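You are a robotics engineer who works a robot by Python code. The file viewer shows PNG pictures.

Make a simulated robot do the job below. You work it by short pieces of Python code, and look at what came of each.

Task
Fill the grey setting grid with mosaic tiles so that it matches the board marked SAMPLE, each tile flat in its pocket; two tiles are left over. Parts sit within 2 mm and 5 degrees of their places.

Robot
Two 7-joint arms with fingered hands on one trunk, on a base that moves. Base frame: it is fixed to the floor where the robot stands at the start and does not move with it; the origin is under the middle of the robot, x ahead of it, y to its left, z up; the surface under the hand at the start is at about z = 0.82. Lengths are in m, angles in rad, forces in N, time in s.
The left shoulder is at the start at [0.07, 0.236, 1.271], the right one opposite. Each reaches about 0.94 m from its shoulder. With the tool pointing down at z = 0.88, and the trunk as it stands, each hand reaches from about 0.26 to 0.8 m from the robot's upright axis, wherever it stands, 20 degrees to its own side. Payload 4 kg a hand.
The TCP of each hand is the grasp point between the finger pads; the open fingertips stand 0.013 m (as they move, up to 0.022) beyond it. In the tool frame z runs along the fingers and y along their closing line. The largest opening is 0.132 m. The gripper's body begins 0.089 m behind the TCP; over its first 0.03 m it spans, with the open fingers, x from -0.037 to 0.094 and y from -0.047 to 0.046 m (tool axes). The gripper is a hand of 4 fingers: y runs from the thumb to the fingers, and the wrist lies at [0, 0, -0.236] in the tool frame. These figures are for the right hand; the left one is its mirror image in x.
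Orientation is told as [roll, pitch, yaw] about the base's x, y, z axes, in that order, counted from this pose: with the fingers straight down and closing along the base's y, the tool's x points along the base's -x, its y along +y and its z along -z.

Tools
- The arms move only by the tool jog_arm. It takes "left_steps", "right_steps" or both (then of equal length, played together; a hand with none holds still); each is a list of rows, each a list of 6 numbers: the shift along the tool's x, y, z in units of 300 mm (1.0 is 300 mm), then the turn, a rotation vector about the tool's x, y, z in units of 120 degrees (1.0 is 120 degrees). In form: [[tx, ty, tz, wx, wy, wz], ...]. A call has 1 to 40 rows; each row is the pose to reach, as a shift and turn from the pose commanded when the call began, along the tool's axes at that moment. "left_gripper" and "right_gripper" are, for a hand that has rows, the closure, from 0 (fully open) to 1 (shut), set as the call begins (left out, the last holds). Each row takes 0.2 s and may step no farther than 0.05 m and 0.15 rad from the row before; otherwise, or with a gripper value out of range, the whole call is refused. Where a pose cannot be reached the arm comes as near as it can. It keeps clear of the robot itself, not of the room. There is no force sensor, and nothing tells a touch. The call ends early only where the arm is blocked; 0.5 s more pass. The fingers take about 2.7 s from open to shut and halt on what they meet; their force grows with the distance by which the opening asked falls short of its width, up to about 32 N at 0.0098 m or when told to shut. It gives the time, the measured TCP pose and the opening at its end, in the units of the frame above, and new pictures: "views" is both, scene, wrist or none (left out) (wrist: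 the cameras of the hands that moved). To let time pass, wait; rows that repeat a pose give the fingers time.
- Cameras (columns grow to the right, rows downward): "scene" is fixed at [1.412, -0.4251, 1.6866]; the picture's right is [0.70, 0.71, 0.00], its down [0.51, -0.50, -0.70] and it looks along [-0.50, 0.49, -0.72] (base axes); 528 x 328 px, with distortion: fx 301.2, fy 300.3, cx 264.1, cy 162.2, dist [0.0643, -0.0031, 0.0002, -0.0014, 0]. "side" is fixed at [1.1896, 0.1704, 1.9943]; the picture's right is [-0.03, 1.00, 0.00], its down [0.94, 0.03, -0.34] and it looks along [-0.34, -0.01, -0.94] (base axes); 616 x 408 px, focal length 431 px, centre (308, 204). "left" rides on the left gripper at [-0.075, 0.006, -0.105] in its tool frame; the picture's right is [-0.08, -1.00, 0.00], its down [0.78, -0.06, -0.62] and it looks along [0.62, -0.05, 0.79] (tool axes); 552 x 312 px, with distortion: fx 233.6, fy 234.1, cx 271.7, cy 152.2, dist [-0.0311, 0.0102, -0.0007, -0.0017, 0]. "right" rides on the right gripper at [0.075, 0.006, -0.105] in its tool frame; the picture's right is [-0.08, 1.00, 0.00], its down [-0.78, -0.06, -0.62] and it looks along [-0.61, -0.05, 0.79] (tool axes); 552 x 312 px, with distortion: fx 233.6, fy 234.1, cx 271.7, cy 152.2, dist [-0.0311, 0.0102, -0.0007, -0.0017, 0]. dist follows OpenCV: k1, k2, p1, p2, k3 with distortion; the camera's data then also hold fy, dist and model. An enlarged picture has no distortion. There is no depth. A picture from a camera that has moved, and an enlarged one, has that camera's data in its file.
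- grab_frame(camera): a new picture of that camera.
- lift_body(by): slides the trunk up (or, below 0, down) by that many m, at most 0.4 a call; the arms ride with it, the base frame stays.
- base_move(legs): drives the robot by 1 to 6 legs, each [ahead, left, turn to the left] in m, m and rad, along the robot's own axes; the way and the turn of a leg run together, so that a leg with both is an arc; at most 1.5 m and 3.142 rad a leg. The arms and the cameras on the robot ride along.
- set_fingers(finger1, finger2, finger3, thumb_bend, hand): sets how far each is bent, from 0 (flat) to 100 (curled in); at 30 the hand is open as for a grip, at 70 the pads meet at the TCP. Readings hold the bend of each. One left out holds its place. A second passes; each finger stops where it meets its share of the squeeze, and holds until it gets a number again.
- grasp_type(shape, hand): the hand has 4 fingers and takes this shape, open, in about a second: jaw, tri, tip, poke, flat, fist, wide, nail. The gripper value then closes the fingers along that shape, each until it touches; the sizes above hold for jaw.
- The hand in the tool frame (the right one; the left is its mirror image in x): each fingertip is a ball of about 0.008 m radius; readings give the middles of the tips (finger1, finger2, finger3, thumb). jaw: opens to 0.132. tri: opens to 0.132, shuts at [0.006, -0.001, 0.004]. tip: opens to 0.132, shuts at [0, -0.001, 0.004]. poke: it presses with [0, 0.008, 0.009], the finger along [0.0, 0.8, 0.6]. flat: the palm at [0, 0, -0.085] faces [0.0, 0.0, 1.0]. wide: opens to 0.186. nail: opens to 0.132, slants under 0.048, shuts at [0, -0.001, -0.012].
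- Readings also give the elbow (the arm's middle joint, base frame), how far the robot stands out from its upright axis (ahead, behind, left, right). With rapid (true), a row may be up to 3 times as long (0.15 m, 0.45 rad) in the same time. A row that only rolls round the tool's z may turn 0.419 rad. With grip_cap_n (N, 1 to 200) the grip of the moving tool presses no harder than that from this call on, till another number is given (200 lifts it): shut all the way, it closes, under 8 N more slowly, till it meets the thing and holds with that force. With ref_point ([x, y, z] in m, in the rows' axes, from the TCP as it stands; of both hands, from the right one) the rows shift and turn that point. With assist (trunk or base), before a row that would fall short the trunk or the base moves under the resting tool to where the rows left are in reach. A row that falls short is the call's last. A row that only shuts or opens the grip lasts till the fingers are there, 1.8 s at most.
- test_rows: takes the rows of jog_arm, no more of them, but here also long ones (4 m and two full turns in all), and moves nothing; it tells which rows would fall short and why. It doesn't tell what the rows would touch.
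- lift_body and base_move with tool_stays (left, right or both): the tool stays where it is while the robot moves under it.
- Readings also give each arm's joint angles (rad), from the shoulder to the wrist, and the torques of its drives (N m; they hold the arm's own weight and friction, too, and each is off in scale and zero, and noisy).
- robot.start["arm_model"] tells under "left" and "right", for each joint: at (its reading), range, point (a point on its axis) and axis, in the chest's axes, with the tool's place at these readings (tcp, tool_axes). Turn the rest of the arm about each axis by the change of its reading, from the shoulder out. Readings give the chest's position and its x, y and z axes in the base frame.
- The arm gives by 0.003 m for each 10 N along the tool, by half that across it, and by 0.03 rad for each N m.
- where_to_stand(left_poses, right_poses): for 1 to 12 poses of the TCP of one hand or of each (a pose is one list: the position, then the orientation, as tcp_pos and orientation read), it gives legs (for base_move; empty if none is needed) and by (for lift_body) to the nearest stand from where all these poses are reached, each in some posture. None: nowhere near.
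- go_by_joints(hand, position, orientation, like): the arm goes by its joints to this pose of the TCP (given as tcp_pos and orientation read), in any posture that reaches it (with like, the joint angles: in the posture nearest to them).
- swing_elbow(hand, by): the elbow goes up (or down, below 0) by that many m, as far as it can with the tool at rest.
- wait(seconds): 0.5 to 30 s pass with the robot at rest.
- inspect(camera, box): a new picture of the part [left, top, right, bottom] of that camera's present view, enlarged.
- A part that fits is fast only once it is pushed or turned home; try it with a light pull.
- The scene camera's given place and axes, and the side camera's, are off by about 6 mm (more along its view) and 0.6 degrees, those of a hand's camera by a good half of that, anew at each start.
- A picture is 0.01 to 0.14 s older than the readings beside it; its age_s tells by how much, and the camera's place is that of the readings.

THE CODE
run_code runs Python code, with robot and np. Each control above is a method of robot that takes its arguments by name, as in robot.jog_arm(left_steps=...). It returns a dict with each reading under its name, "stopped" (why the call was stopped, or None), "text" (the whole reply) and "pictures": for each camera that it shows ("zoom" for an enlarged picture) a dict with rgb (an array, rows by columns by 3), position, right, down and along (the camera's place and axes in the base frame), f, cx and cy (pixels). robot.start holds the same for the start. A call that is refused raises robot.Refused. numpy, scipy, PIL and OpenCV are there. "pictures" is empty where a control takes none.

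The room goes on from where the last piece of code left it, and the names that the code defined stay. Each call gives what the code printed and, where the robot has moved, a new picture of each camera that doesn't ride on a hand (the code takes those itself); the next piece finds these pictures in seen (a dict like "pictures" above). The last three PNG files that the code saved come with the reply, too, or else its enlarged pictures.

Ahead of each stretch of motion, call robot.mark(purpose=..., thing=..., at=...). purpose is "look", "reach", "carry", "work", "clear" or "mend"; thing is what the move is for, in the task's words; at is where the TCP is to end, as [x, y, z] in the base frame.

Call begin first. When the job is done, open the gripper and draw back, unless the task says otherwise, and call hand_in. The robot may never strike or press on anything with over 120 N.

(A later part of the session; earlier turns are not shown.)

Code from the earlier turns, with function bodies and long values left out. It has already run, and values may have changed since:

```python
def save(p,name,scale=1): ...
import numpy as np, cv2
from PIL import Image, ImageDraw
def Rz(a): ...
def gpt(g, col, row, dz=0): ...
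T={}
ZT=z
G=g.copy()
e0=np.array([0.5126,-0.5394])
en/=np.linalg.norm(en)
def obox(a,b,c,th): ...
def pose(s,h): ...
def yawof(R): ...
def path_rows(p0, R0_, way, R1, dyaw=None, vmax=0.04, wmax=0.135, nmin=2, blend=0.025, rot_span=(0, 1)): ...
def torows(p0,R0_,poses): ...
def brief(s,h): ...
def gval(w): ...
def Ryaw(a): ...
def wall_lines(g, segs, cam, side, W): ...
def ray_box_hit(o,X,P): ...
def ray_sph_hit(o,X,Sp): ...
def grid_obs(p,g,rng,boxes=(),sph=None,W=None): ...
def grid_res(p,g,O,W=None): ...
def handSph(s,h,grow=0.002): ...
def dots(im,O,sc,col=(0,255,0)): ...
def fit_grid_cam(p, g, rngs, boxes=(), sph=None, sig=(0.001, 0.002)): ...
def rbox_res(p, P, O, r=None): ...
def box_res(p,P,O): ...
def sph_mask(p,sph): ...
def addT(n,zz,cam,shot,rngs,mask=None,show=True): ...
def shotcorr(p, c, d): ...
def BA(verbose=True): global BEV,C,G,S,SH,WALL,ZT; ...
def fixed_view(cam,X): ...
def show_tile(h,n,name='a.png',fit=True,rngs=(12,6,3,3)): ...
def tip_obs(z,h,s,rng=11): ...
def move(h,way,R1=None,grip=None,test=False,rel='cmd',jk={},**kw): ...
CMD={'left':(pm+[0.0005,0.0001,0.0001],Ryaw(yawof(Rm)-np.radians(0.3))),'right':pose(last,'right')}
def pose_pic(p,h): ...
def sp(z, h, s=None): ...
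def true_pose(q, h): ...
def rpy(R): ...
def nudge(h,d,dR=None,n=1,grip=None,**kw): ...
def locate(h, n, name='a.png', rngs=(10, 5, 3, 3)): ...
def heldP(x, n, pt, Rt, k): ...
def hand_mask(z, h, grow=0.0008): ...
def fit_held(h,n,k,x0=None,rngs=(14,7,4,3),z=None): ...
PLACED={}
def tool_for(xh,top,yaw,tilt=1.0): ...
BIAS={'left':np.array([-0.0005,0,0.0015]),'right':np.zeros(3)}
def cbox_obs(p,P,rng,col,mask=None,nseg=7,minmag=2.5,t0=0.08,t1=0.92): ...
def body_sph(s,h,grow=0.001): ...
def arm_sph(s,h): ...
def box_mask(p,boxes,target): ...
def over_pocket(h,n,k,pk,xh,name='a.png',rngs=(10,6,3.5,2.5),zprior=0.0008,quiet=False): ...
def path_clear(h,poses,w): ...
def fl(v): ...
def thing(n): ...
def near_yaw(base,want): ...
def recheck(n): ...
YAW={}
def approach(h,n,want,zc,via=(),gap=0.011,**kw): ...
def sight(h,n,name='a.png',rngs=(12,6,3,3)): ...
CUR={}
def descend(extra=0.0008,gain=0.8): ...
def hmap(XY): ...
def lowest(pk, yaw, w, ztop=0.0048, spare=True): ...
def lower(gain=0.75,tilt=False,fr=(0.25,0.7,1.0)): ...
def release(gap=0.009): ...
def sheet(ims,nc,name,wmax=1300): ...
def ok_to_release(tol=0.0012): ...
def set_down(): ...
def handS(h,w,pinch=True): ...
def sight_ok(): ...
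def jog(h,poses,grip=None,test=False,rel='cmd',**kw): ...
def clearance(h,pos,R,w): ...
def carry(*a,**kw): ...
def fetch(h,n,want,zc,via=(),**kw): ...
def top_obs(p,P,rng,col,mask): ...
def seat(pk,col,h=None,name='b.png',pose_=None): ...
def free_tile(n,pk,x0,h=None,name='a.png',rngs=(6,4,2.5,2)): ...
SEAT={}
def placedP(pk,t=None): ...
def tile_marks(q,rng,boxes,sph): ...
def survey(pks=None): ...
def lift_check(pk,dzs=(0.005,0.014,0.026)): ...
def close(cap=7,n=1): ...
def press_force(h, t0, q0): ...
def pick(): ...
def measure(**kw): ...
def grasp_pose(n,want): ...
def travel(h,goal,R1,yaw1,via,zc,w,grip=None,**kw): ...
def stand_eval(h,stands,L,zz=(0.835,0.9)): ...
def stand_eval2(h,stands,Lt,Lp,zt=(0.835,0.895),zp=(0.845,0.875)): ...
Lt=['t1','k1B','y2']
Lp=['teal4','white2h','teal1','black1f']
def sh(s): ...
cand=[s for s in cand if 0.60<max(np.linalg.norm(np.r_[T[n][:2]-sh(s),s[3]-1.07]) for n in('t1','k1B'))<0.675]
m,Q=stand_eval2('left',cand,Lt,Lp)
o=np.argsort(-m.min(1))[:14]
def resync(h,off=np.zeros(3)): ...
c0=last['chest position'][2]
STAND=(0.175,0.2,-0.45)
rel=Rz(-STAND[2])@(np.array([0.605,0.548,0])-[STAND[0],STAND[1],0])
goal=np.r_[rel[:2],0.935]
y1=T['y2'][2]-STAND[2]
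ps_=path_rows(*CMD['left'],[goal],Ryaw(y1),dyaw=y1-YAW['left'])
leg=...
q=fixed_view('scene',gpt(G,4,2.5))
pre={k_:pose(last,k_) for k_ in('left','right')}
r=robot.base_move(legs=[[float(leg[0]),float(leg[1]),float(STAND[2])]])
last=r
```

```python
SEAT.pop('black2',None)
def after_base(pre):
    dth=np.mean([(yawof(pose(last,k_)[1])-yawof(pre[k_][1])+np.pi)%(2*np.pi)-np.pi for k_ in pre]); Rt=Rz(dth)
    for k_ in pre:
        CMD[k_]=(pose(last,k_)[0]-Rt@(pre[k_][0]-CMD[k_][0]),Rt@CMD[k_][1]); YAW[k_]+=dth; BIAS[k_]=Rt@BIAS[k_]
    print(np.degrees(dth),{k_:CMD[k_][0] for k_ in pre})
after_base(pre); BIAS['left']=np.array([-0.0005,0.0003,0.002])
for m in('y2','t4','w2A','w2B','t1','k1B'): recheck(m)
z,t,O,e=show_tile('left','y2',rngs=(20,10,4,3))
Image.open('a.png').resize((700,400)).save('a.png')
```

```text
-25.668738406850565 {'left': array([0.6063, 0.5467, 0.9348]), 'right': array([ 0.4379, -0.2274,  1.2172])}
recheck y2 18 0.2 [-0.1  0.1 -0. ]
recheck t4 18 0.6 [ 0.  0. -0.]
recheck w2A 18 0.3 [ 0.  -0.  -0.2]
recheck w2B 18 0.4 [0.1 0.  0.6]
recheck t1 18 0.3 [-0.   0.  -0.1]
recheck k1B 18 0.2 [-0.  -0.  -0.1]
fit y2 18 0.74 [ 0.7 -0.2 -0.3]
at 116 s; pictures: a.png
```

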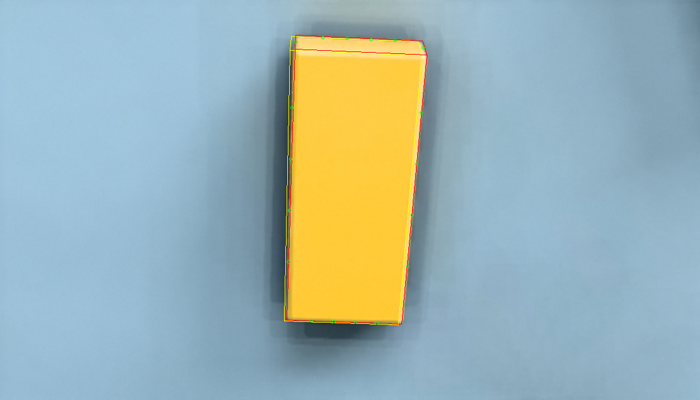

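```python
def approach_down(h,n,want,gap=0.011):
    pg,R,k,w,yaw=grasp_pose(n,want); robot.mark(purpose='reach',thing=thing(n),at=fl(pg)); CUR.update(h=h,n=n,k=k,w=w,pg=pg,R=R)
    goal=pg+[0,0,0.021]-BIAS[h]; pc,Rc=CMD[h]; ps_=path_rows(pc,Rc,[np.r_[goal[:2],(pc[2]+goal[2])/2],goal],R)
    print('clearance',path_clear(h,ps_,w+gap)); jog(h,ps_); YAW[h]+=(yaw-YAW[h]+np.pi)%(2*np.pi)-np.pi; sight(h,n)
approach_down('left','y2',60); Image.open('a.png').resize((500,285)).save('c.png'); pick()
carry('yellow2',99,0.876,via=[(0.545,0.52),(0.53,0.45)])
```

```text
clearance (np.float64(0.043306607257363655), 'brass')
5 rows l t=117.2 stop=None tcp=[0.6109 0.5475 0.8568] rpy=[ 0.34  0.4  60.62] w=0.0328 tips=[0.     0.0243 0.0052] [-0.0006 -0.0261  0.0041] q=[ 1.34  1.57 -2.31  1.89 -0.63 -0.26 -1.45] chest=1.423 | vs cmd [-1.8  1.   3.4] [-0.18  0.5   0.06] vs aim [-1.8  1.   3.4]
sight y2 30 rms 0.32 true-read [-0.2 -1.3 -0.6] true-cmd [-2.  -0.3  2.8] to go [  1.5   0.6 -21.8] yaw -0.0
4 rows l t=118.4 stop=None tcp=[0.6114 0.5444 0.8332] rpy=[ 0.23  0.4  60.62] w=0.0328 tips=[0.     0.0243 0.0052] [-0.0006 -0.0261  0.0041] q=[ 1.28  1.5  -2.33  1.84 -0.54 -0.25 -1.43] chest=1.423 | vs cmd [-2.4 -2.5  2.3] [-0.24  0.4   0.08] vs aim [-2.4 -2.5  2.3]
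  height over table 13.3 dtorque [ 0.08  0.74 -0.93  0.3   0.07  0.    0.06]
  press ~5.0 N
1 rows l t=119.9 stop=None tcp=[0.6114 0.5446 0.8331] rpy=[ 0.23  0.4  60.62] w=0.0197 tips=[-0.0004  0.0168  0.0048] [-0.0007 -0.0194  0.003 ] q=[ 1.28  1.5  -2.33  1.84 -0.54 -0.24 -1.43] chest=1.423 | vs cmd [-2.4 -2.3  2.2] [-0.24  0.4   0.08] vs aim [-2.4 -2.3  2.2]
lowest [3.2 1.2] release at 3.8
plan 10 rows; clearance 0.023 brass; every row is in reach left fingertips at the last pose, as now bent (base frame): [[0.443, 0.393, 0.86], [0.52, 0.381, 0.852], [0.451, 0.348, 0.859], [0.556, 0.387, 0.854]]
10 rows l t=122.3 stop=None tcp=[0.537  0.3833 0.8586] rpy=[ 0.23  0.06 98.61] w=0.0198 tips=[-0.0004  0.0168  0.0048] [-0.0007 -0.0194  0.003 ] q=[ 1.08  1.23 -2.09  2.16 -0.74 -0.62 -0.28] chest=1.422 | vs cmd [-1.9 -1.3  5.1] [-0.09  0.22 -0.21] vs aim [-1.9 -1.3  5.1]
held [-1.72 -0.78  4.67] [-0.3  0.4 -0.1] obs [(22, 0.5), (24, 0.7), (10, 1.0), (12, 0.5), (10, 0.4)] true-cmd [-2.5 -1.4  4.1] true-read [-0.6 -0.1 -1. ]
  bottom vs pocket (grid axes) mm [-1.76  0.24 11.01] yaw -0.17 tilt [0.4 0.6]
at 122 s; pictures: scene, side, c.png, a.png
```

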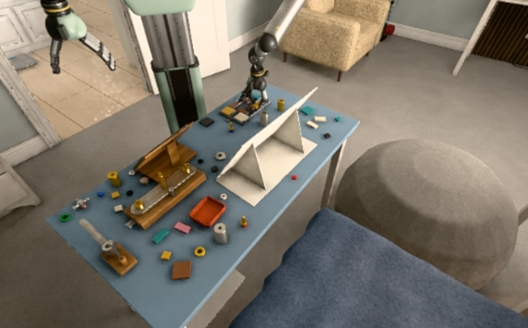

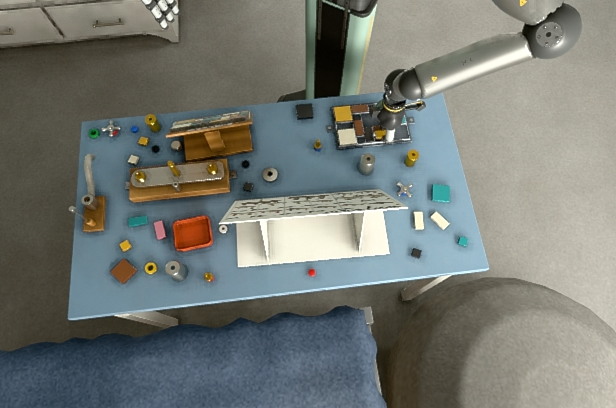

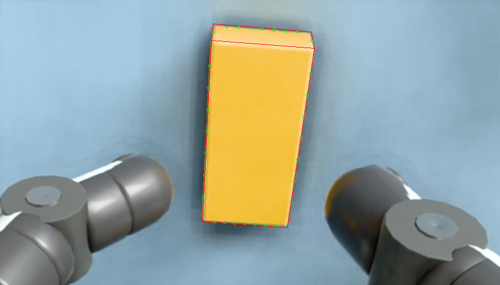

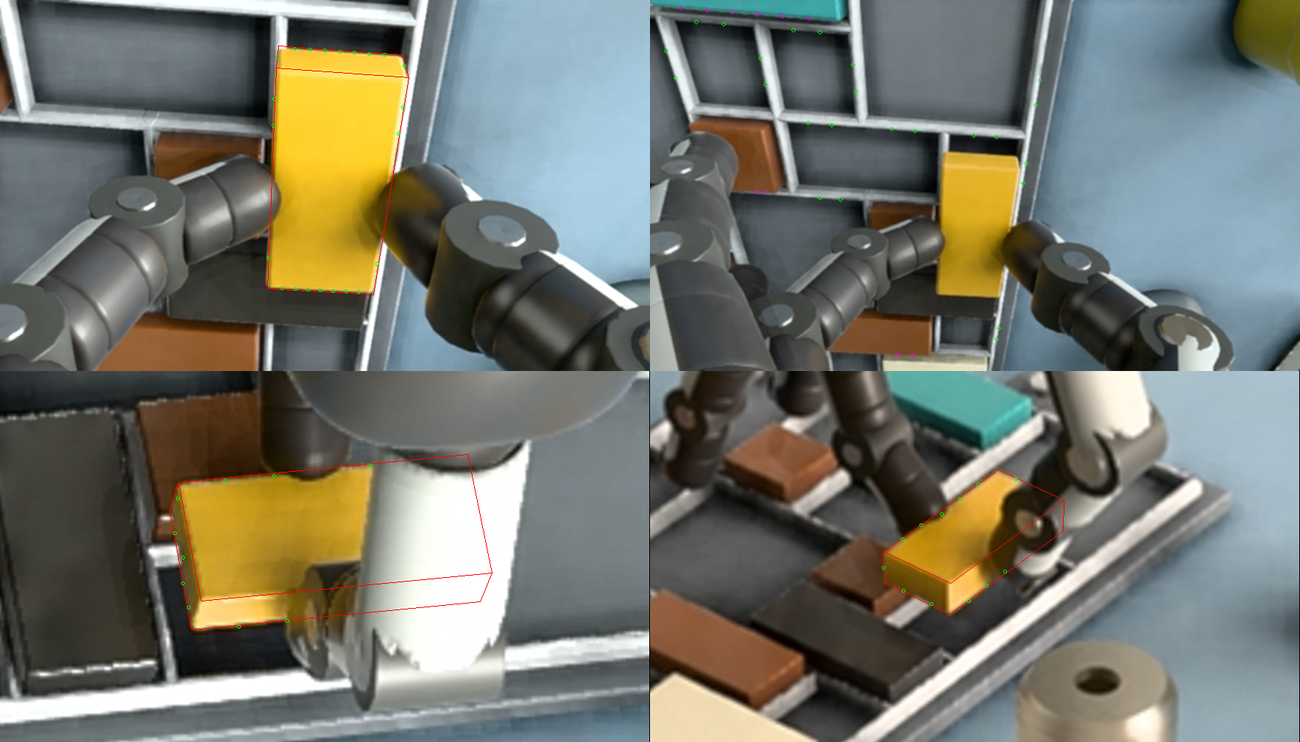

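```python
BIAS['left']=np.array([-0.002,-0.001,0.003])
set_down()
```

```text
3 rows l t=123.2 stop=None tcp=[0.5388 0.3826 0.8515] rpy=[ 0.34  0.23 99.18] w=0.0198 tips=[-0.0004  0.0168  0.0048] [-0.0007 -0.0194  0.003 ] q=[ 1.07  1.22 -2.08  2.14 -0.73 -0.62 -0.28] chest=1.422 | vs cmd [-1.8 -1.9  5.2] [-0.28  0.3   0.19] vs aim [-1.8 -1.9  5.2]
held [-1.7  -0.68  4.91] [-1.   0.9 -0. ] obs [(22, 0.3), (23, 0.6), (11, 1.0), (13, 0.7), (6, 0.4)] true-cmd [-2.  -1.4  4.8] true-read [-0.2  0.5 -0.4]
  bottom vs pocket (grid axes) mm [ 0.18 -0.25  4.27] yaw 0.21 tilt [1.  1.1]
1 rows l t=125.4 stop=None tcp=[0.5403 0.384  0.8505] rpy=[ 0.34  0.23 99.06] w=0.0313 tips=[0.     0.0233 0.0054] [ 0.0002 -0.0246  0.0039] q=[ 1.07  1.22 -2.09  2.14 -0.73 -0.62 -0.29] chest=1.422 | vs cmd [-0.3 -0.5  4.2] [-0.28  0.3   0.08] vs aim [-0.3 -0.5  4.2]
seat yellow2 flat fit mm [-0.07 -1.66] yaw 0.5 res 0.45 | free z 0.74 tilt [ 0.  -2.8] res 0.35 [5, 7, 20]
at 125 s; pictures: scene, side, a.png, b.png
```

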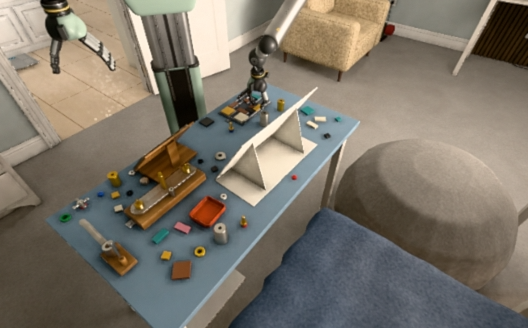

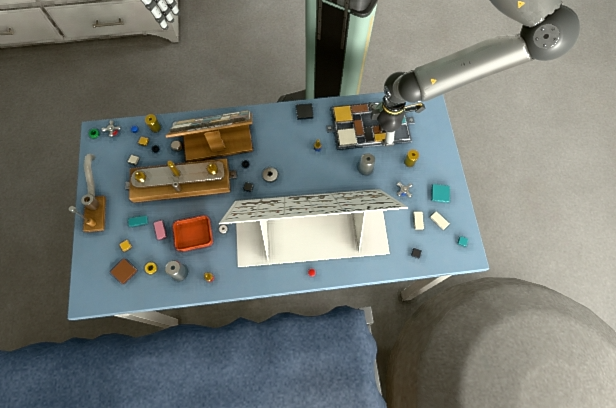

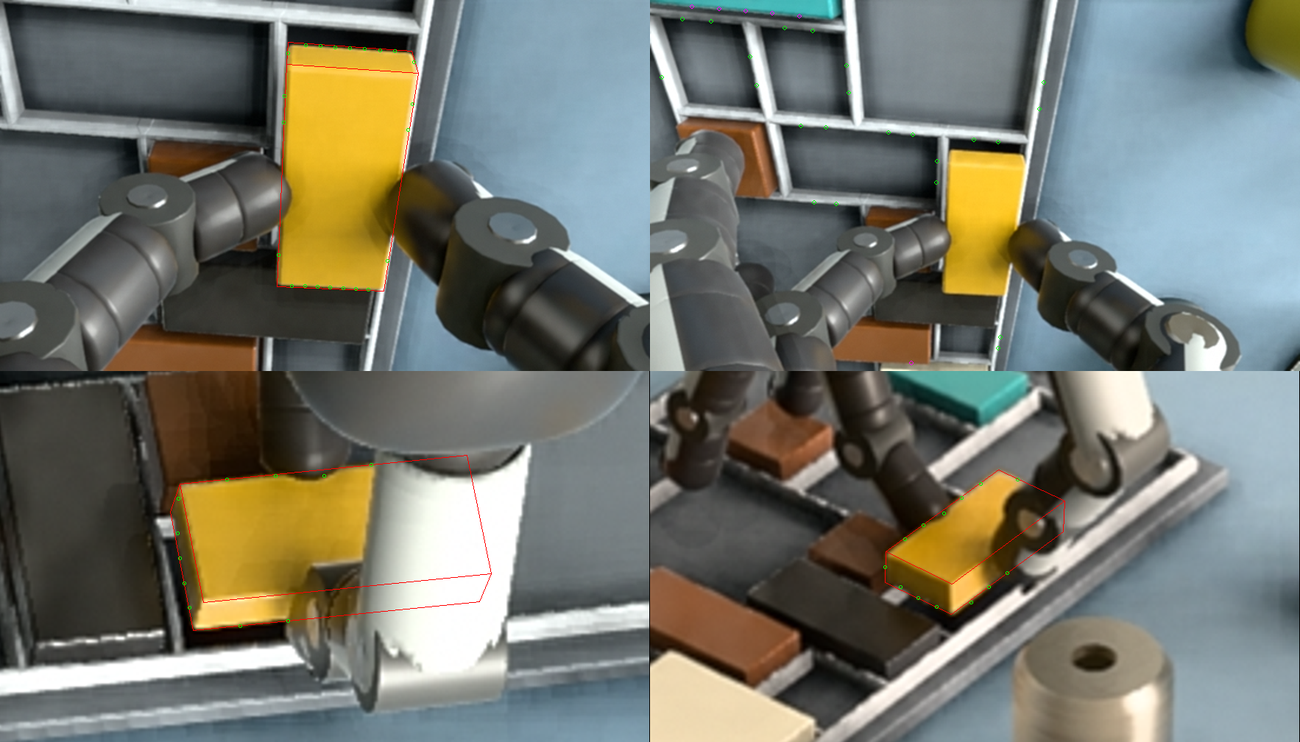

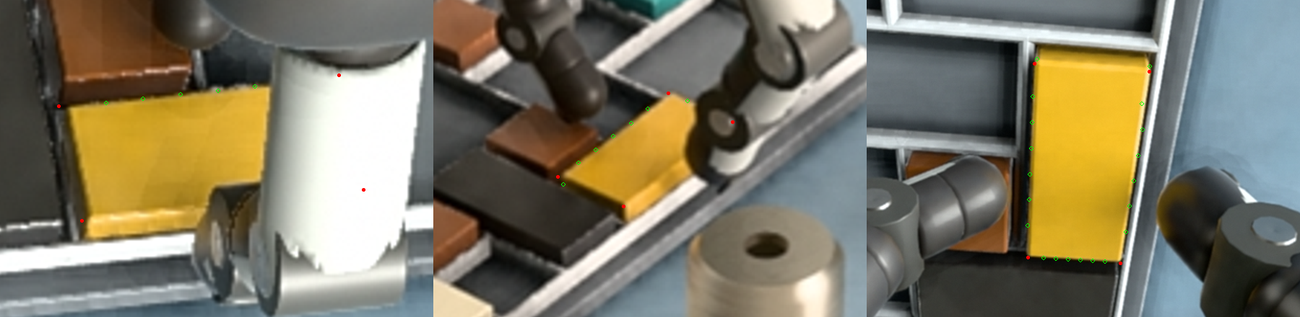

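```python
approach('left','t4',84,0.9,via=[(0.62,0.53)],zc2=0.885); Image.open('a.png').resize((500,285)).save('a.png')
x=seat('yellow2','y'); SEAT['yellow2']=x[0][[0,1,5]]
```

```text
plan 11 rows; clearance 0.006 brass; every row is in reach left fingertips at the last pose, as now bent (base frame): [[0.613, 0.584, 0.866], [0.688, 0.553, 0.85], [0.61, 0.538, 0.866], [0.737, 0.548, 0.851]]
11 rows l t=128.2 stop=None tcp=[0.7125 0.5498 0.8544] rpy=[ 0.06  0.29 84.51] w=0.0601 tips=[0.0003 0.0378 0.0052] [ 0.     -0.0406  0.004 ] q=[ 1.18  1.42 -2.01  1.6  -0.74 -0.08 -1.05] chest=1.423 | vs cmd [-1.6 -1.2  2. ] [-0.28  0.08  0.19] vs aim [-1.6 -1.2  2. ]
sight t4 30 rms 0.27 true-read [-1.5  1.3 -0.3] true-cmd [-3.   0.1  1.7] to go [  1.   -1.1 -19.7] yaw 0.1
seat yellow2 flat fit mm [-0.09 -0.09] yaw 0.4 res 0.2 | free z 0.01 tilt [-0.7  1.2] res 0.13 [12, 9]
at 128 s; pictures: scene, side, a.png, b.png
```

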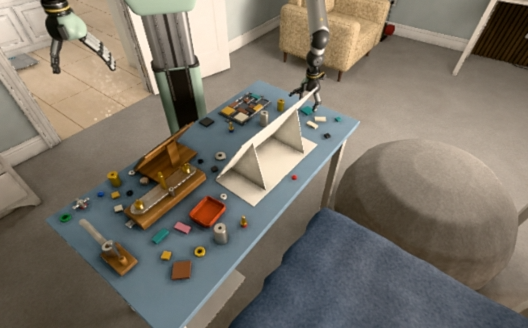

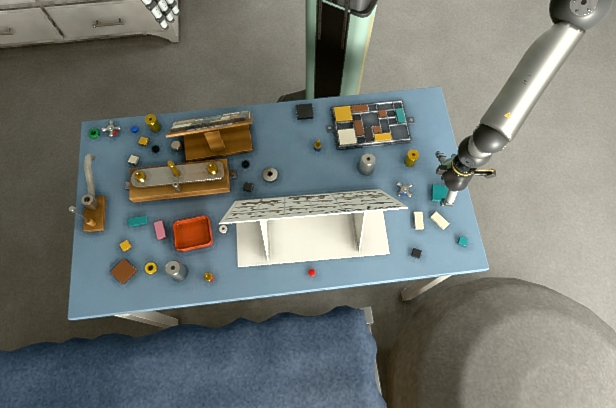

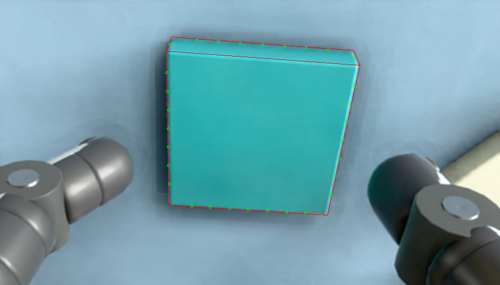

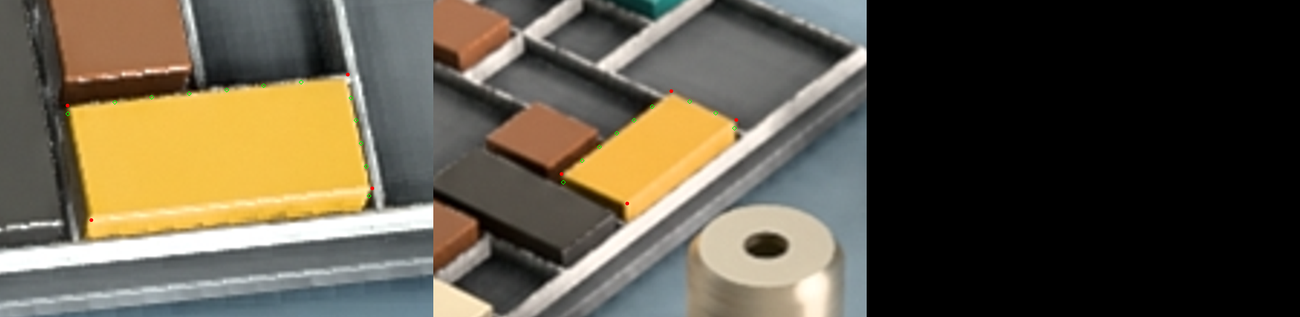

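```python
pick(); xh=lift_check('teal4')
```

```text
4 rows l t=129.3 stop=None tcp=[0.7133 0.5508 0.8346] rpy=[ 0.06  0.29 84.51] w=0.0603 tips=[0.0003 0.0378 0.0052] [ 0.     -0.0406  0.004 ] q=[ 1.13  1.37 -2.02  1.55 -0.68 -0.07 -1.05] chest=1.423 | vs cmd [-1.5  0.5  2.7] [-0.28  0.08  0.05] vs aim [-1.5  0.5  2.7]
  height over table 14.7 dtorque [-0.05  0.56 -0.83 -0.28 -0.15  0.19 -0.08]
  press ~3.2 N
1 rows l t=130.8 stop=None tcp=[0.7135 0.5509 0.8345] rpy=[ 0.06  0.29 84.51] w=0.0456 tips=[0.0002 0.0315 0.0047] [ 0.0003 -0.0315  0.0029] q=[ 1.13  1.37 -2.02  1.55 -0.68 -0.07 -1.05] chest=1.423 | vs cmd [-1.3  0.6  2.6] [-0.28  0.08  0.05] vs aim [-1.3  0.6  2.6]
3 rows l t=131.9 stop=None tcp=[0.7132 0.5506 0.8602] rpy=[ 0.06  0.29 84.51] w=0.0456 tips=[0.0002 0.0315 0.0047] [ 0.0003 -0.0315  0.0029] q=[ 1.17  1.43 -1.99  1.61 -0.75 -0.09 -1.06] chest=1.423 | vs cmd [-1.6  0.3  2.3] [-0.28  0.08  0.05] vs aim [-1.6  0.3  2.3]
held mm [ 0.95 -0.26  4.5 ] deg [-0.32 -0.28  0.08] sd [0.14 0.09 0.28] [0.6 0.4 0.3] n 24 rms 0.48
at 132 s; pictures: scene, side, c.png
```

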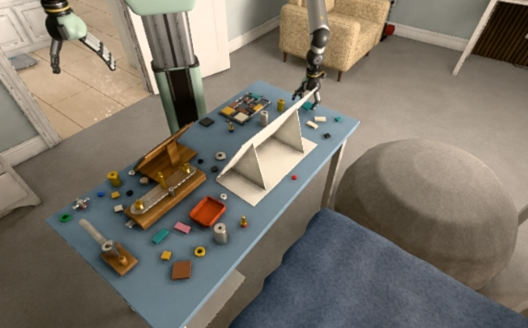

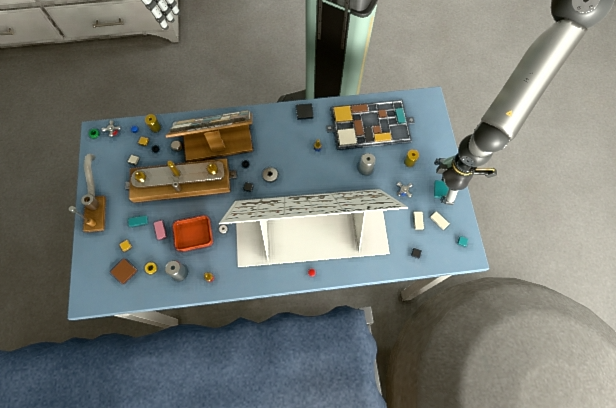

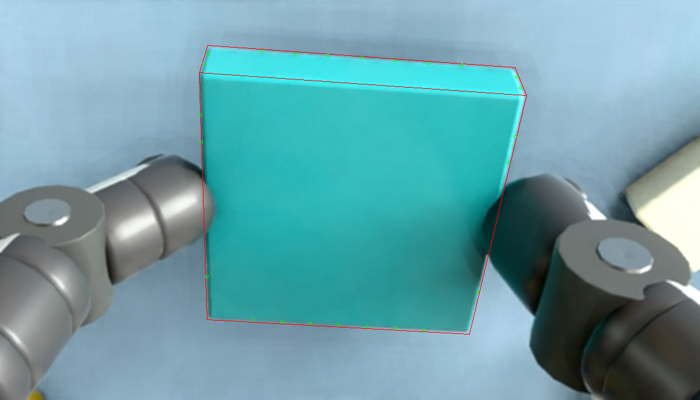

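```python
carry('teal4',99,0.874,via=[(0.56,0.545),(0.495,0.47)],xh=xh*[1,1,1,0,0,1],blend=0.04)
```

```text
lowest [ 4.  -8.8] release at 4.6
plan 14 rows; clearance 0.036 brass; every row is in reach left fingertips at the last pose, as now bent (base frame): [[0.388, 0.359, 0.856], [0.445, 0.345, 0.852], [0.401, 0.315, 0.854], [0.507, 0.354, 0.854]]
14 rows l t=135.2 stop=None tcp=[0.4754 0.3497 0.8567] rpy=[ 0.    0.23 98.72] w=0.0456 tips=[0.0002 0.0315 0.0047] [ 0.0003 -0.0315  0.0029] q=[ 0.97  1.1  -2.07  2.25 -0.77 -0.81 -0.11] chest=1.424 | vs cmd [-2.4 -0.2  3.7] [-0.23 -0.04 -0.18] vs aim [-2.4 -0.2  3.7]
held [ 0.63 -0.41  4.26] [-0.6 -0.3 -0. ] obs [(23, 0.6), (19, 0.8), (8, 1.3), (16, 0.3), (46, 0.5)] true-cmd [-2.6 -0.9  4.1] true-read [-0.1 -0.8  0.4]
  bottom vs pocket (grid axes) mm [-0.49  0.48 11.  ] yaw -0.11 tilt [ 0.5 -0.1]
at 135 s; pictures: scene, side, a.png
```

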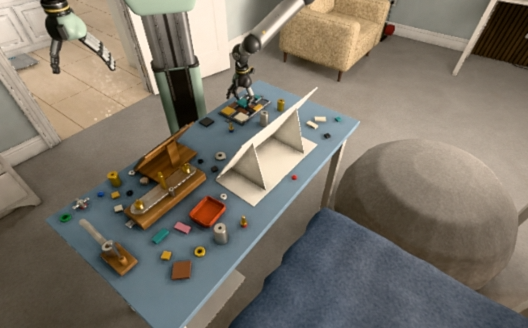

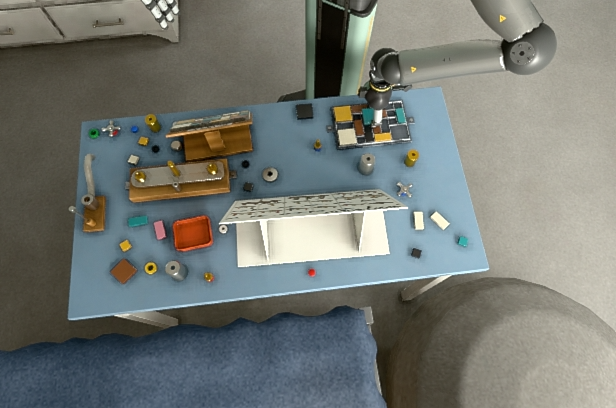

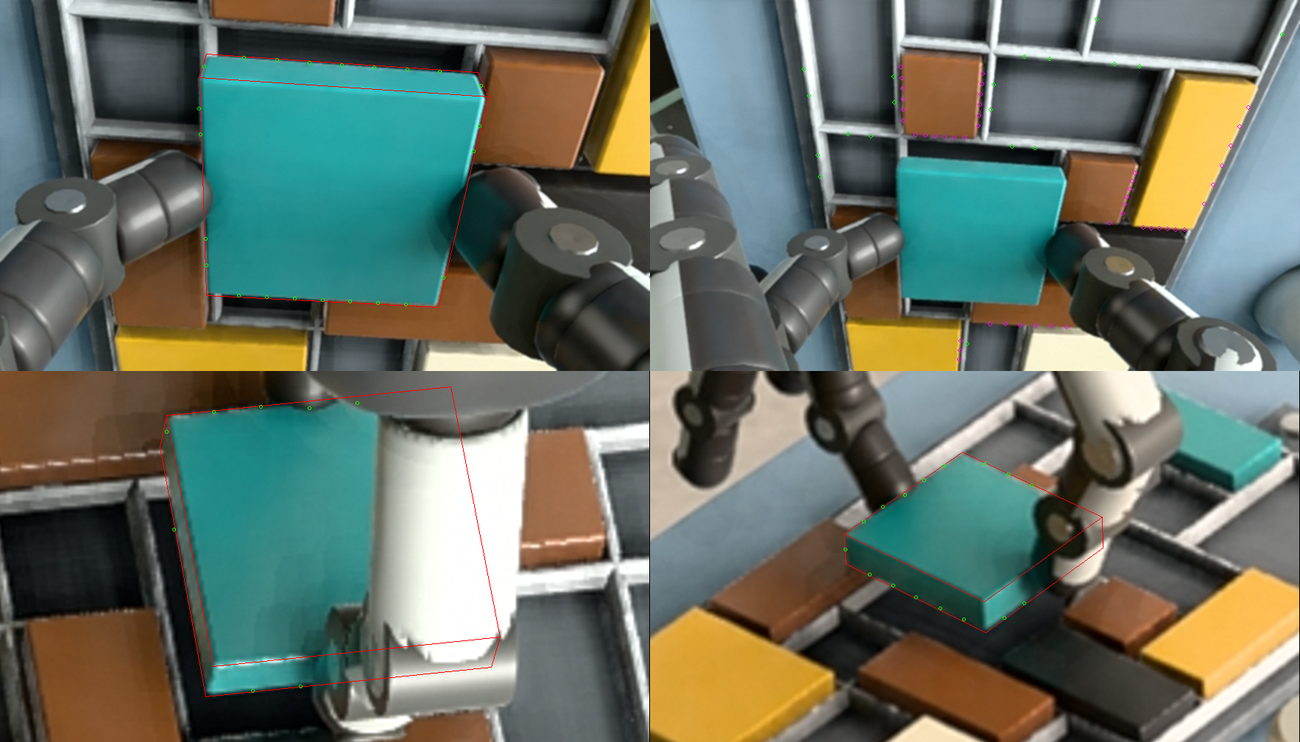

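```python
CUR['dz']=0.0048
set_down(); Image.open('a.png').resize((900,514)).save('a.png')
```

```text
3 rows l t=136.0 stop=None tcp=[0.4752 0.3497 0.8518] rpy=[ 0.11  0.23 98.61] w=0.0456 tips=[0.0002 0.0315 0.0047] [ 0.0003 -0.0315  0.0029] q=[ 0.96  1.1  -2.07  2.23 -0.74 -0.81 -0.13] chest=1.424 | vs cmd [-3.1  0.2  5. ] [-0.24  0.08 -0.4 ] vs aim [-3.1  0.2  5. ]
held [ 0.61 -0.35  4.23] [-0.6 -0.3 -0. ] obs [(23, 0.4), (16, 0.7), (7, 1.1), (17, 0.4), (44, 0.5)] true-cmd [-2.3 -0.6  3.4] true-read [ 0.7 -0.8 -1.7]
  bottom vs pocket (grid axes) mm [0.09 0.36 4.04] yaw -0.13 tilt [ 0.6 -0. ]
1 rows l t=137.3 stop=None tcp=[0.4753 0.3498 0.8521] rpy=[ 0.    0.23 98.72] w=0.0575 tips=[0.0002 0.0368 0.0047] [ 0.0003 -0.039   0.0025] q=[ 0.96  1.1  -2.07  2.23 -0.74 -0.81 -0.13] chest=1.424 | vs cmd [-3.   0.3  5.3] [-0.23 -0.04 -0.28] vs aim [-3.   0.3  5.3]
seat teal4 flat fit mm [-0.07 -0.24] yaw -1.3 res 0.49 | free z 0.46 tilt [0.2 0.4] res 0.23 [6, 10, 20]
at 137 s; pictures: scene, side, b.png, a.png
```

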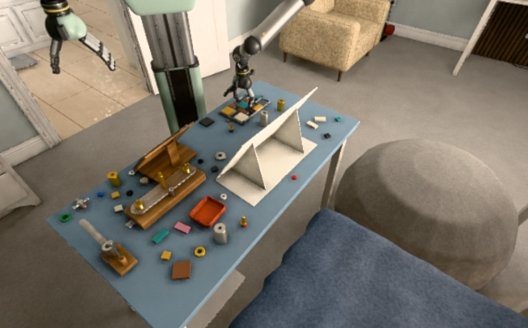

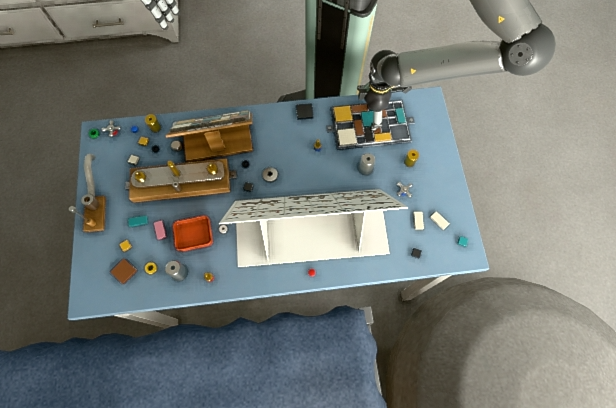

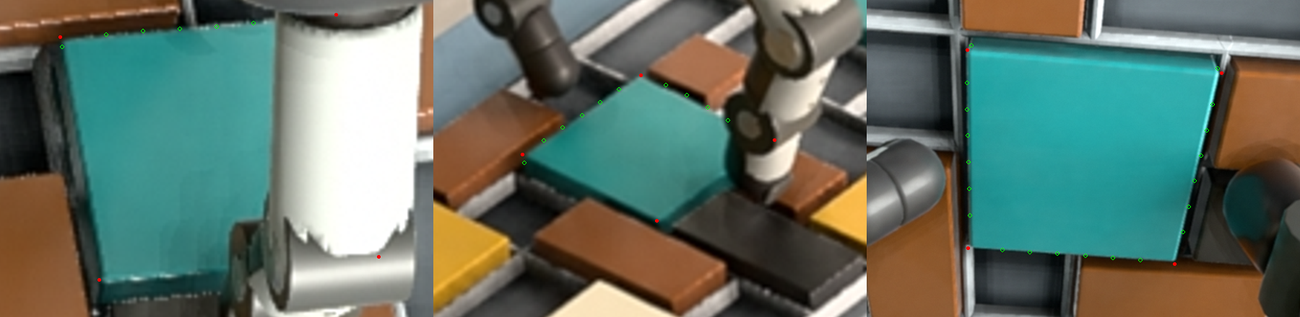

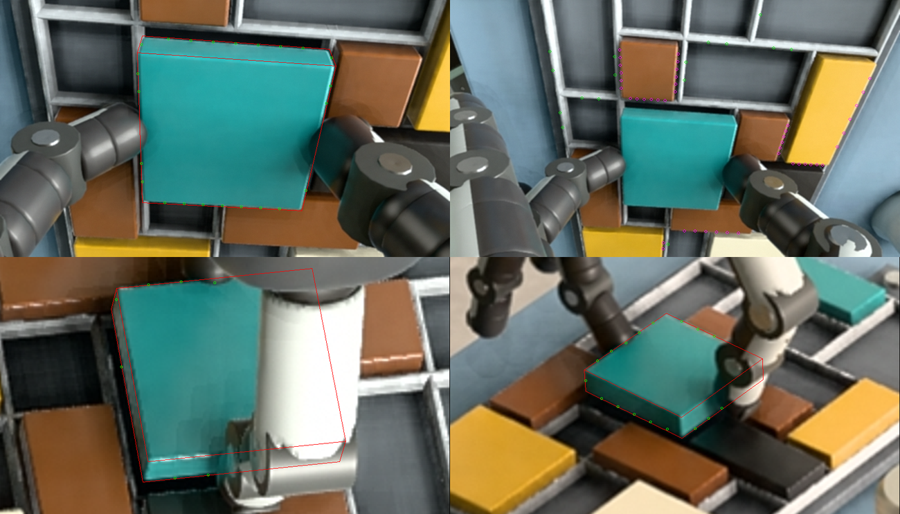

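```python
def fetch(h,n,want,zc,via=(),**kw):
    prev=CUR.get('pk'); approach(h,n,want,zc,via=via,**kw); Image.open('a.png').resize((500,285)).save('c.png')
    if prev in PLACED:
        x=seat(prev,PLACED[prev][0],name='b.png'); Image.open('b.png').crop((0,0,867,317)).save('b.png')
        if PLACED[prev][0]!='k': SEAT[prev]=np.clip(x[0][[0,1,5]],[-0.0008,-0.0008,-0.03],[0.0008,0.0008,0.03])
    pick()
fetch('left','w2B',45,0.878,via=[(0.50,0.47),(0.58,0.55)],blend=0.04,minclear=0.01)
carry('white2h',99,0.874,via=[(0.56,0.55),(0.46,0.47)],blend=0.04,minclear=0.01)
```

```text
plan 15 rows; clearance 0.030 brass; every row is in reach left fingertips at the last pose, as now bent (base frame): [[0.742, 0.63, 0.866], [0.77, 0.568, 0.85], [0.71, 0.597, 0.865], [0.823, 0.514, 0.852]]
15 rows l t=140.8 stop=None tcp=[0.7982 0.5402 0.8565] rpy=[ 0.06  0.23 44.18] w=0.0335 tips=[0.0001 0.0242 0.0055] [-0.0007 -0.0267  0.0042] q=[ 1.18  1.24 -1.93  1.3  -0.83  0.06 -1.82] chest=1.423 | vs cmd [ 0.4 -2.3  4.1] [-0.12  0.2  -0.11] vs aim [ 0.4 -2.3  4.1]
sight w2B 30 rms 0.41 true-read [-2.7  1.6 -1.6] true-cmd [-2.3 -0.7  2.4] to go [  0.3  -0.3 -20.4] yaw 0.6
seat teal4 flat fit mm [-0.32  0.36] yaw -1.0 res 0.36 | free z 0.61 tilt [-0.6  0.8] res 0.22 [14, 12]
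4 rows l t=141.9 stop=None tcp=[0.7968 0.5414 0.835 ] rpy=[-0.11  0.11 44.52] w=0.0335 tips=[0.0001 0.0242 0.0055] [-0.0007 -0.0267  0.0042] q=[ 1.13  1.19 -1.94  1.24 -0.78  0.08 -1.81] chest=1.424 | vs cmd [-1.2 -0.9  3.8] [-0.16  0.   -0.39] vs aim [-1.2 -0.9  3.8]
  height over table 15.1 dtorque [-1.22  0.28 -1.92 -0.32 -0.13  0.17 -0.02]
  press ~8.0 N
1 rows l t=143.4 stop=None tcp=[0.797  0.541  0.8349] rpy=[-0.11  0.11 44.52] w=0.0193 tips=[0.0002 0.0172 0.005 ] [-0.0003 -0.0193  0.0029] q=[ 1.13  1.2  -1.94  1.24 -0.78  0.08 -1.81] chest=1.423 | vs cmd [-1.  -1.3  3.7] [-0.16  0.   -0.39] vs aim [-1.  -1.3  3.7]
lowest [ 4.  -8.8] release at 4.6
plan 16 rows; clearance 0.039 brass; every row is in reach left fingertips at the last pose, as now bent (base frame): [[0.333, 0.404, 0.86], [0.411, 0.393, 0.852], [0.34, 0.359, 0.861], [0.447, 0.398, 0.854]]
16 rows l t=147.1 stop=None tcp=[0.4285 0.3951 0.8574] rpy=[ 0.06  0.   98.61] w=0.0193 tips=[0.0002 0.0172 0.005 ] [-0.0003 -0.0193  0.0029] q=[ 0.83  1.25 -2.13  2.31 -0.48 -0.9  -0.41] chest=1.423 | vs cmd [-1.4 -0.9  4.1] [-0.01  0.06 -0.21] vs aim [-1.4 -0.9  4.1]
held [-0.45 -0.78  4.03] [-0.4 -0.4 -0.2] obs [(22, 0.4), (25, 0.8), (10, 0.3), (11, 0.5), (26, 0.5)] true-cmd [-1.3 -0.9  3.7] true-read [ 0.1 -0.  -0.4]
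  bottom vs pocket (grid axes) mm [ 1.27  0.5  11.11] yaw 0.06 tilt [ 0.5 -0.3]
at 147 s; pictures: scene, side, c.png, b.png, a.png
```

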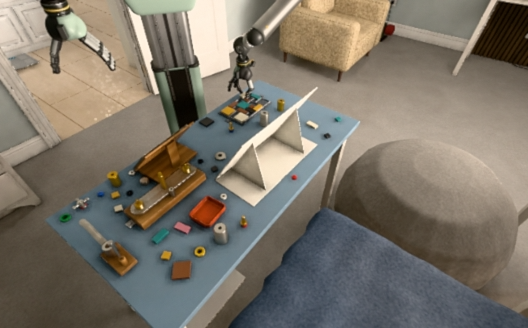

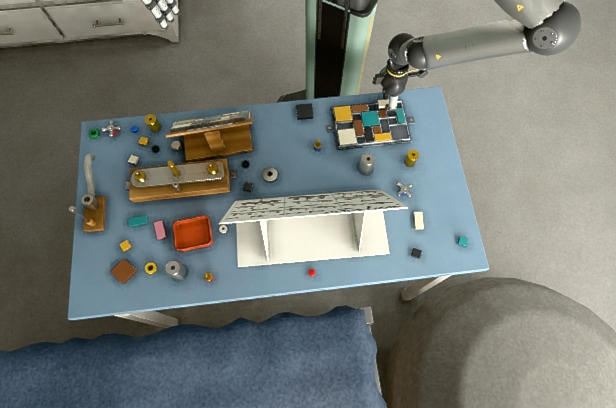

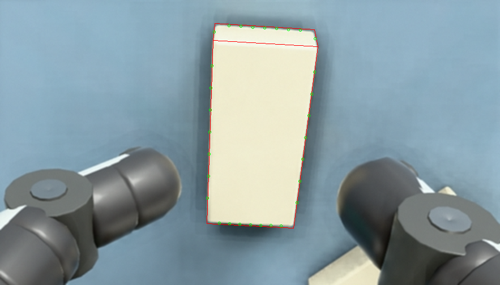

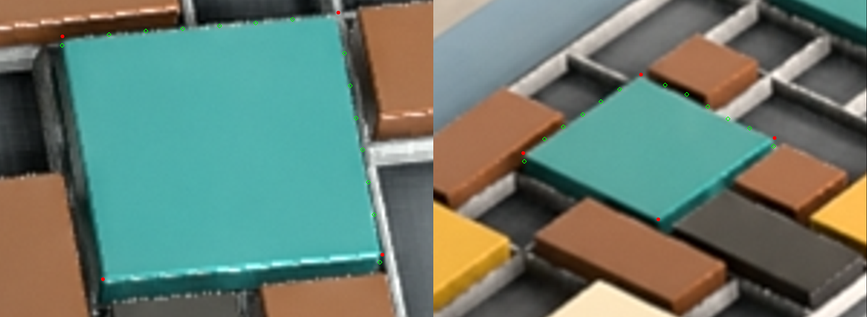

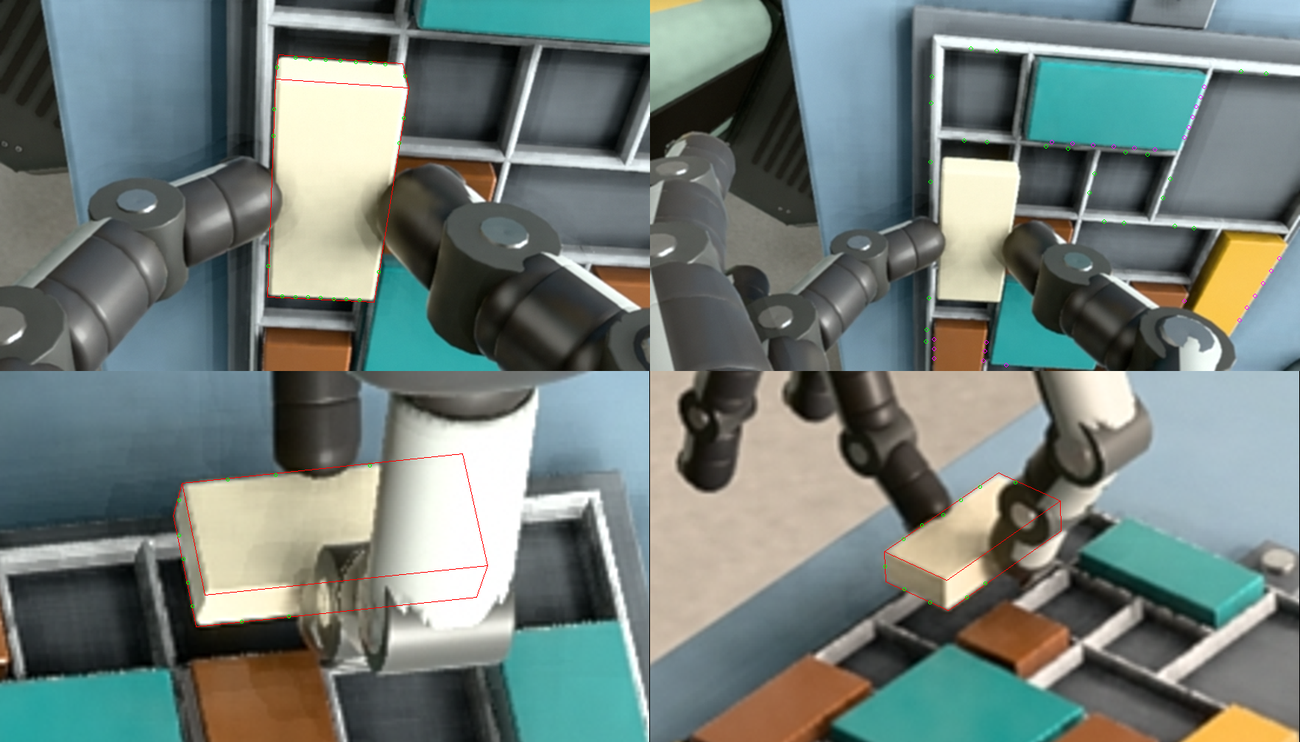

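```python
def set_down():
    if CUR['dz']>0.002 and not CUR.get('adj')==CUR['n']: CUR['dz']+=0.7*(0.0048-CUR['xh'][2])-0.0002; CUR['adj']=CUR['n']
    lower(); Image.open('a.png').resize((1000,571)).save('a.png')
    if ok_to_release(): return release()
    print('NOT RELEASED')
set_down()
```

```text
3 rows l t=148.0 stop=None tcp=[0.4286 0.3944 0.8521] rpy=[ 0.06  0.   98.61] w=0.0193 tips=[0.0002 0.0172 0.005 ] [-0.0003 -0.0193  0.0029] q=[ 0.82  1.24 -2.13  2.29 -0.45 -0.9  -0.42] chest=1.423 | vs cmd [-0.4 -0.9  5. ] [-0.01  0.06 -0.15] vs aim [-0.4 -0.9  5. ]
held [-0.35 -0.81  4.21] [-0.8 -0.3 -0.2] obs [(22, 0.7), (25, 0.9), (10, 0.6), (12, 0.6), (25, 0.5)] true-cmd [-1.  -1.1  3.8] true-read [-0.6 -0.2 -1.2]
  bottom vs pocket (grid axes) mm [ 0.4  -0.38  4.81] yaw 0.05 tilt [ 0.9 -0.1]
1 rows l t=149.5 stop=None tcp=[0.4287 0.3945 0.8523] rpy=[ 0.06  0.   98.61] w=0.0313 tips=[0.0003 0.0239 0.0045] [ 0.0002 -0.0248  0.0041] q=[ 0.82  1.24 -2.13  2.29 -0.45 -0.9  -0.42] chest=1.423 | vs cmd [-0.3 -0.8  5.2] [-0.01  0.06 -0.15] vs aim [-0.3 -0.8  5.2]
seat white2h flat fit mm [0.06 0.02] yaw -0.7 res 0.6 | free z 0.59 tilt [-0.2 -0.3] res 0.1 [6, 7, 20]
at 150 s; pictures: scene, side, a.png, b.png
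```

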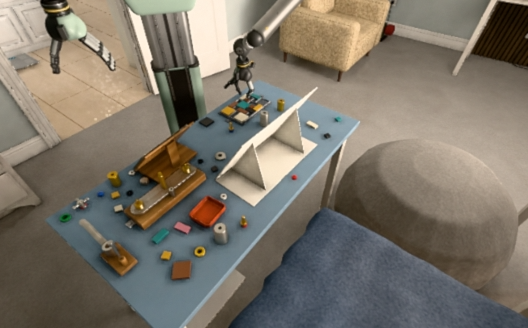

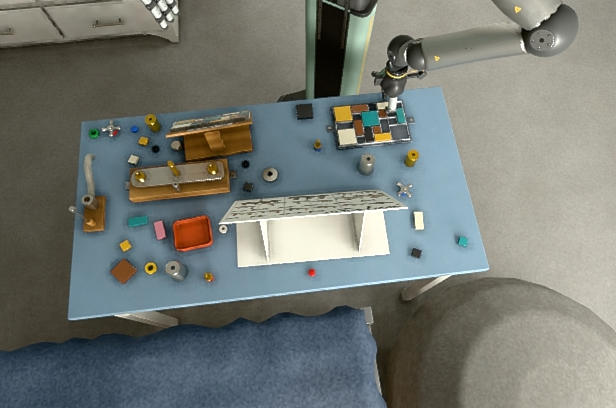

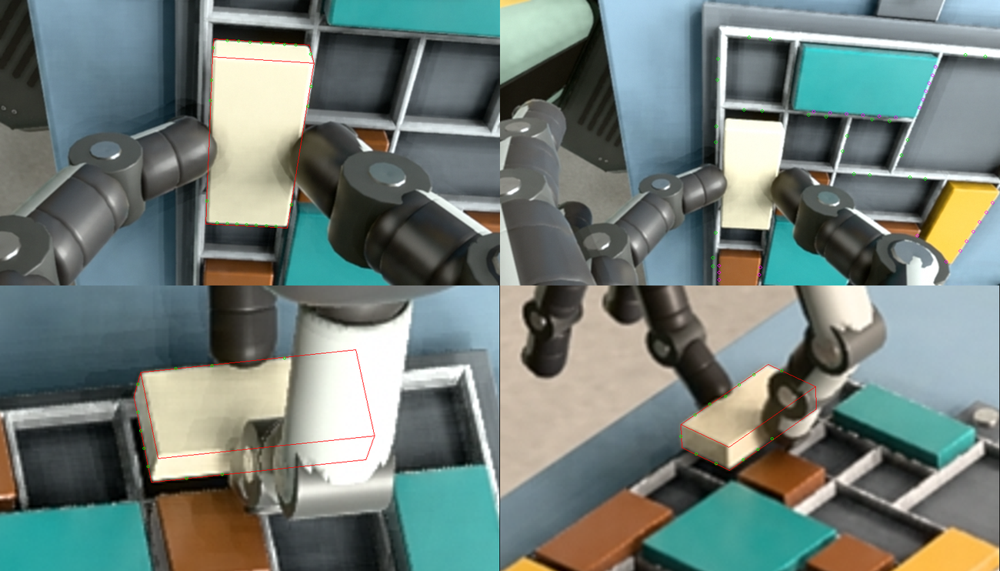

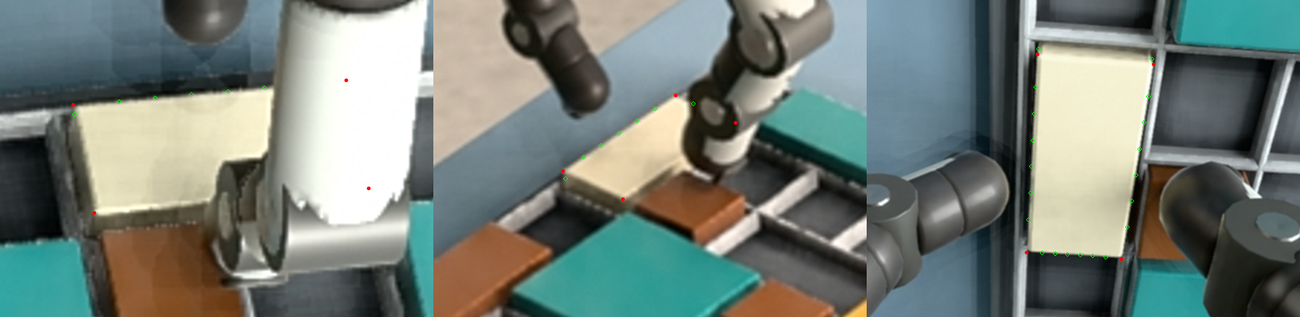

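```python
fetch('left','w2A',1,0.878,via=[(0.50,0.49),(0.60,0.555),(0.75,0.53)],blend=0.04,minclear=0.01)
carry('white2v',9,0.876,via=[(0.73,0.54),(0.57,0.55),(0.505,0.47)],blend=0.04,minclear=0.01)
```

```text
plan 16 rows; clearance 0.028 brass; every row is in reach left fingertips at the last pose, as now bent (base frame): [[0.818, 0.583, 0.866], [0.797, 0.506, 0.85], [0.772, 0.583, 0.866], [0.799, 0.457, 0.852]]
16 rows l t=153.6 stop=None tcp=[0.7983 0.4823 0.8543] rpy=[-0.46  0.    1.83] w=0.0331 tips=[0.0003 0.0239 0.0045] [ 0.0003 -0.0267  0.0038] q=[ 1.19  1.17 -1.9   1.36 -0.87 -0.01 -2.45] chest=1.421 | vs cmd [-1.6 -0.2  1.9] [-0.46 -0.02 -0.13] vs aim [-1.6 -0.2  1.9]
sight w2A 30 rms 0.46 true-read [-2.  -0.8 -0.6] true-cmd [-3.6 -1.   1.3] to go [  1.6  -0.  -19.3] yaw 0.1
seat white2h flat fit mm [-0.3   0.45] yaw -0.5 res 0.23 | free z 0.42 tilt [-0.8  1.3] res 0.21 [12, 9]
4 rows l t=154.6 stop=None tcp=[0.7989 0.4812 0.8368] rpy=[-0.46  0.    1.83] w=0.0331 tips=[0.0003 0.0239 0.0045] [ 0.0003 -0.0267  0.0038] q=[ 1.15  1.13 -1.9   1.31 -0.83  0.01 -2.46] chest=1.421 | vs cmd [-2.1 -1.3  4.5] [-0.46 -0.02 -0.22] vs aim [-2.1 -1.3  4.5]
  height over table 16.9 dtorque [-0.44  0.42 -0.34 -0.27 -0.06  0.04  0.03]
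  press ~1.1 N
1 rows l t=155.2 stop=None tcp=[0.7988 0.4813 0.8346] rpy=[-0.46  0.    1.95] w=0.0332 tips=[-0.0002  0.0244  0.0053] [ 0.0003 -0.0267  0.0038] q=[ 1.14  1.13 -1.9   1.3  -0.83  0.01 -2.46] chest=1.421 | vs cmd [-2.2 -1.2  4.3] [-0.46 -0.02 -0.1 ] vs aim [-2.2 -1.2  4.3]
1 rows l t=155.9 stop=None tcp=[0.7995 0.4805 0.834 ] rpy=[-0.57  0.    1.83] w=0.0229 tips=[0.0001 0.0205 0.005 ] [-0.0006 -0.0204  0.0032] q=[ 1.14  1.13 -1.9   1.3  -0.82  0.01 -2.46] chest=1.421 | vs cmd [-1.5 -2.   3.7] [-0.57 -0.02 -0.22] vs aim [-1.5 -2.   3.7]
lowest [ 4.  -8.8] release at 4.6
plan 16 rows; clearance 0.028 brass; every row is in reach left fingertips at the last pose, as now bent (base frame): [[0.504, 0.497, 0.869], [0.494, 0.411, 0.852], [0.459, 0.488, 0.867], [0.5, 0.373, 0.853]]
16 rows l t=159.6 stop=None tcp=[0.4975 0.3934 0.8597] rpy=[-0.11  0.06  8.59] w=0.0192 tips=[-0.0002  0.0168  0.0054] [ 0.0004 -0.0178  0.0028] q=[ 0.96  1.27 -2.06  2.23 -0.67 -0.73 -1.9 ] chest=1.424 | vs cmd [-1.1  0.2  6.4] [-0.12  0.04 -0.22] vs aim [-1.1  0.2  6.4]
held [ 0.02 -0.17  4.46] [-1.7  0.3 -0.1] obs [(22, 0.4), (23, 0.7), (18, 0.7), (11, 0.8), (67, 0.3)] true-cmd [-2.2 -0.8  4.6] true-read [-1.1 -1.  -1.8]
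  bottom vs pocket (grid axes) mm [-0.25  0.52 11.57] yaw -0.2 tilt [ 0.7 -1.4]
at 160 s; pictures: scene, side, c.png, b.png, a.png
```

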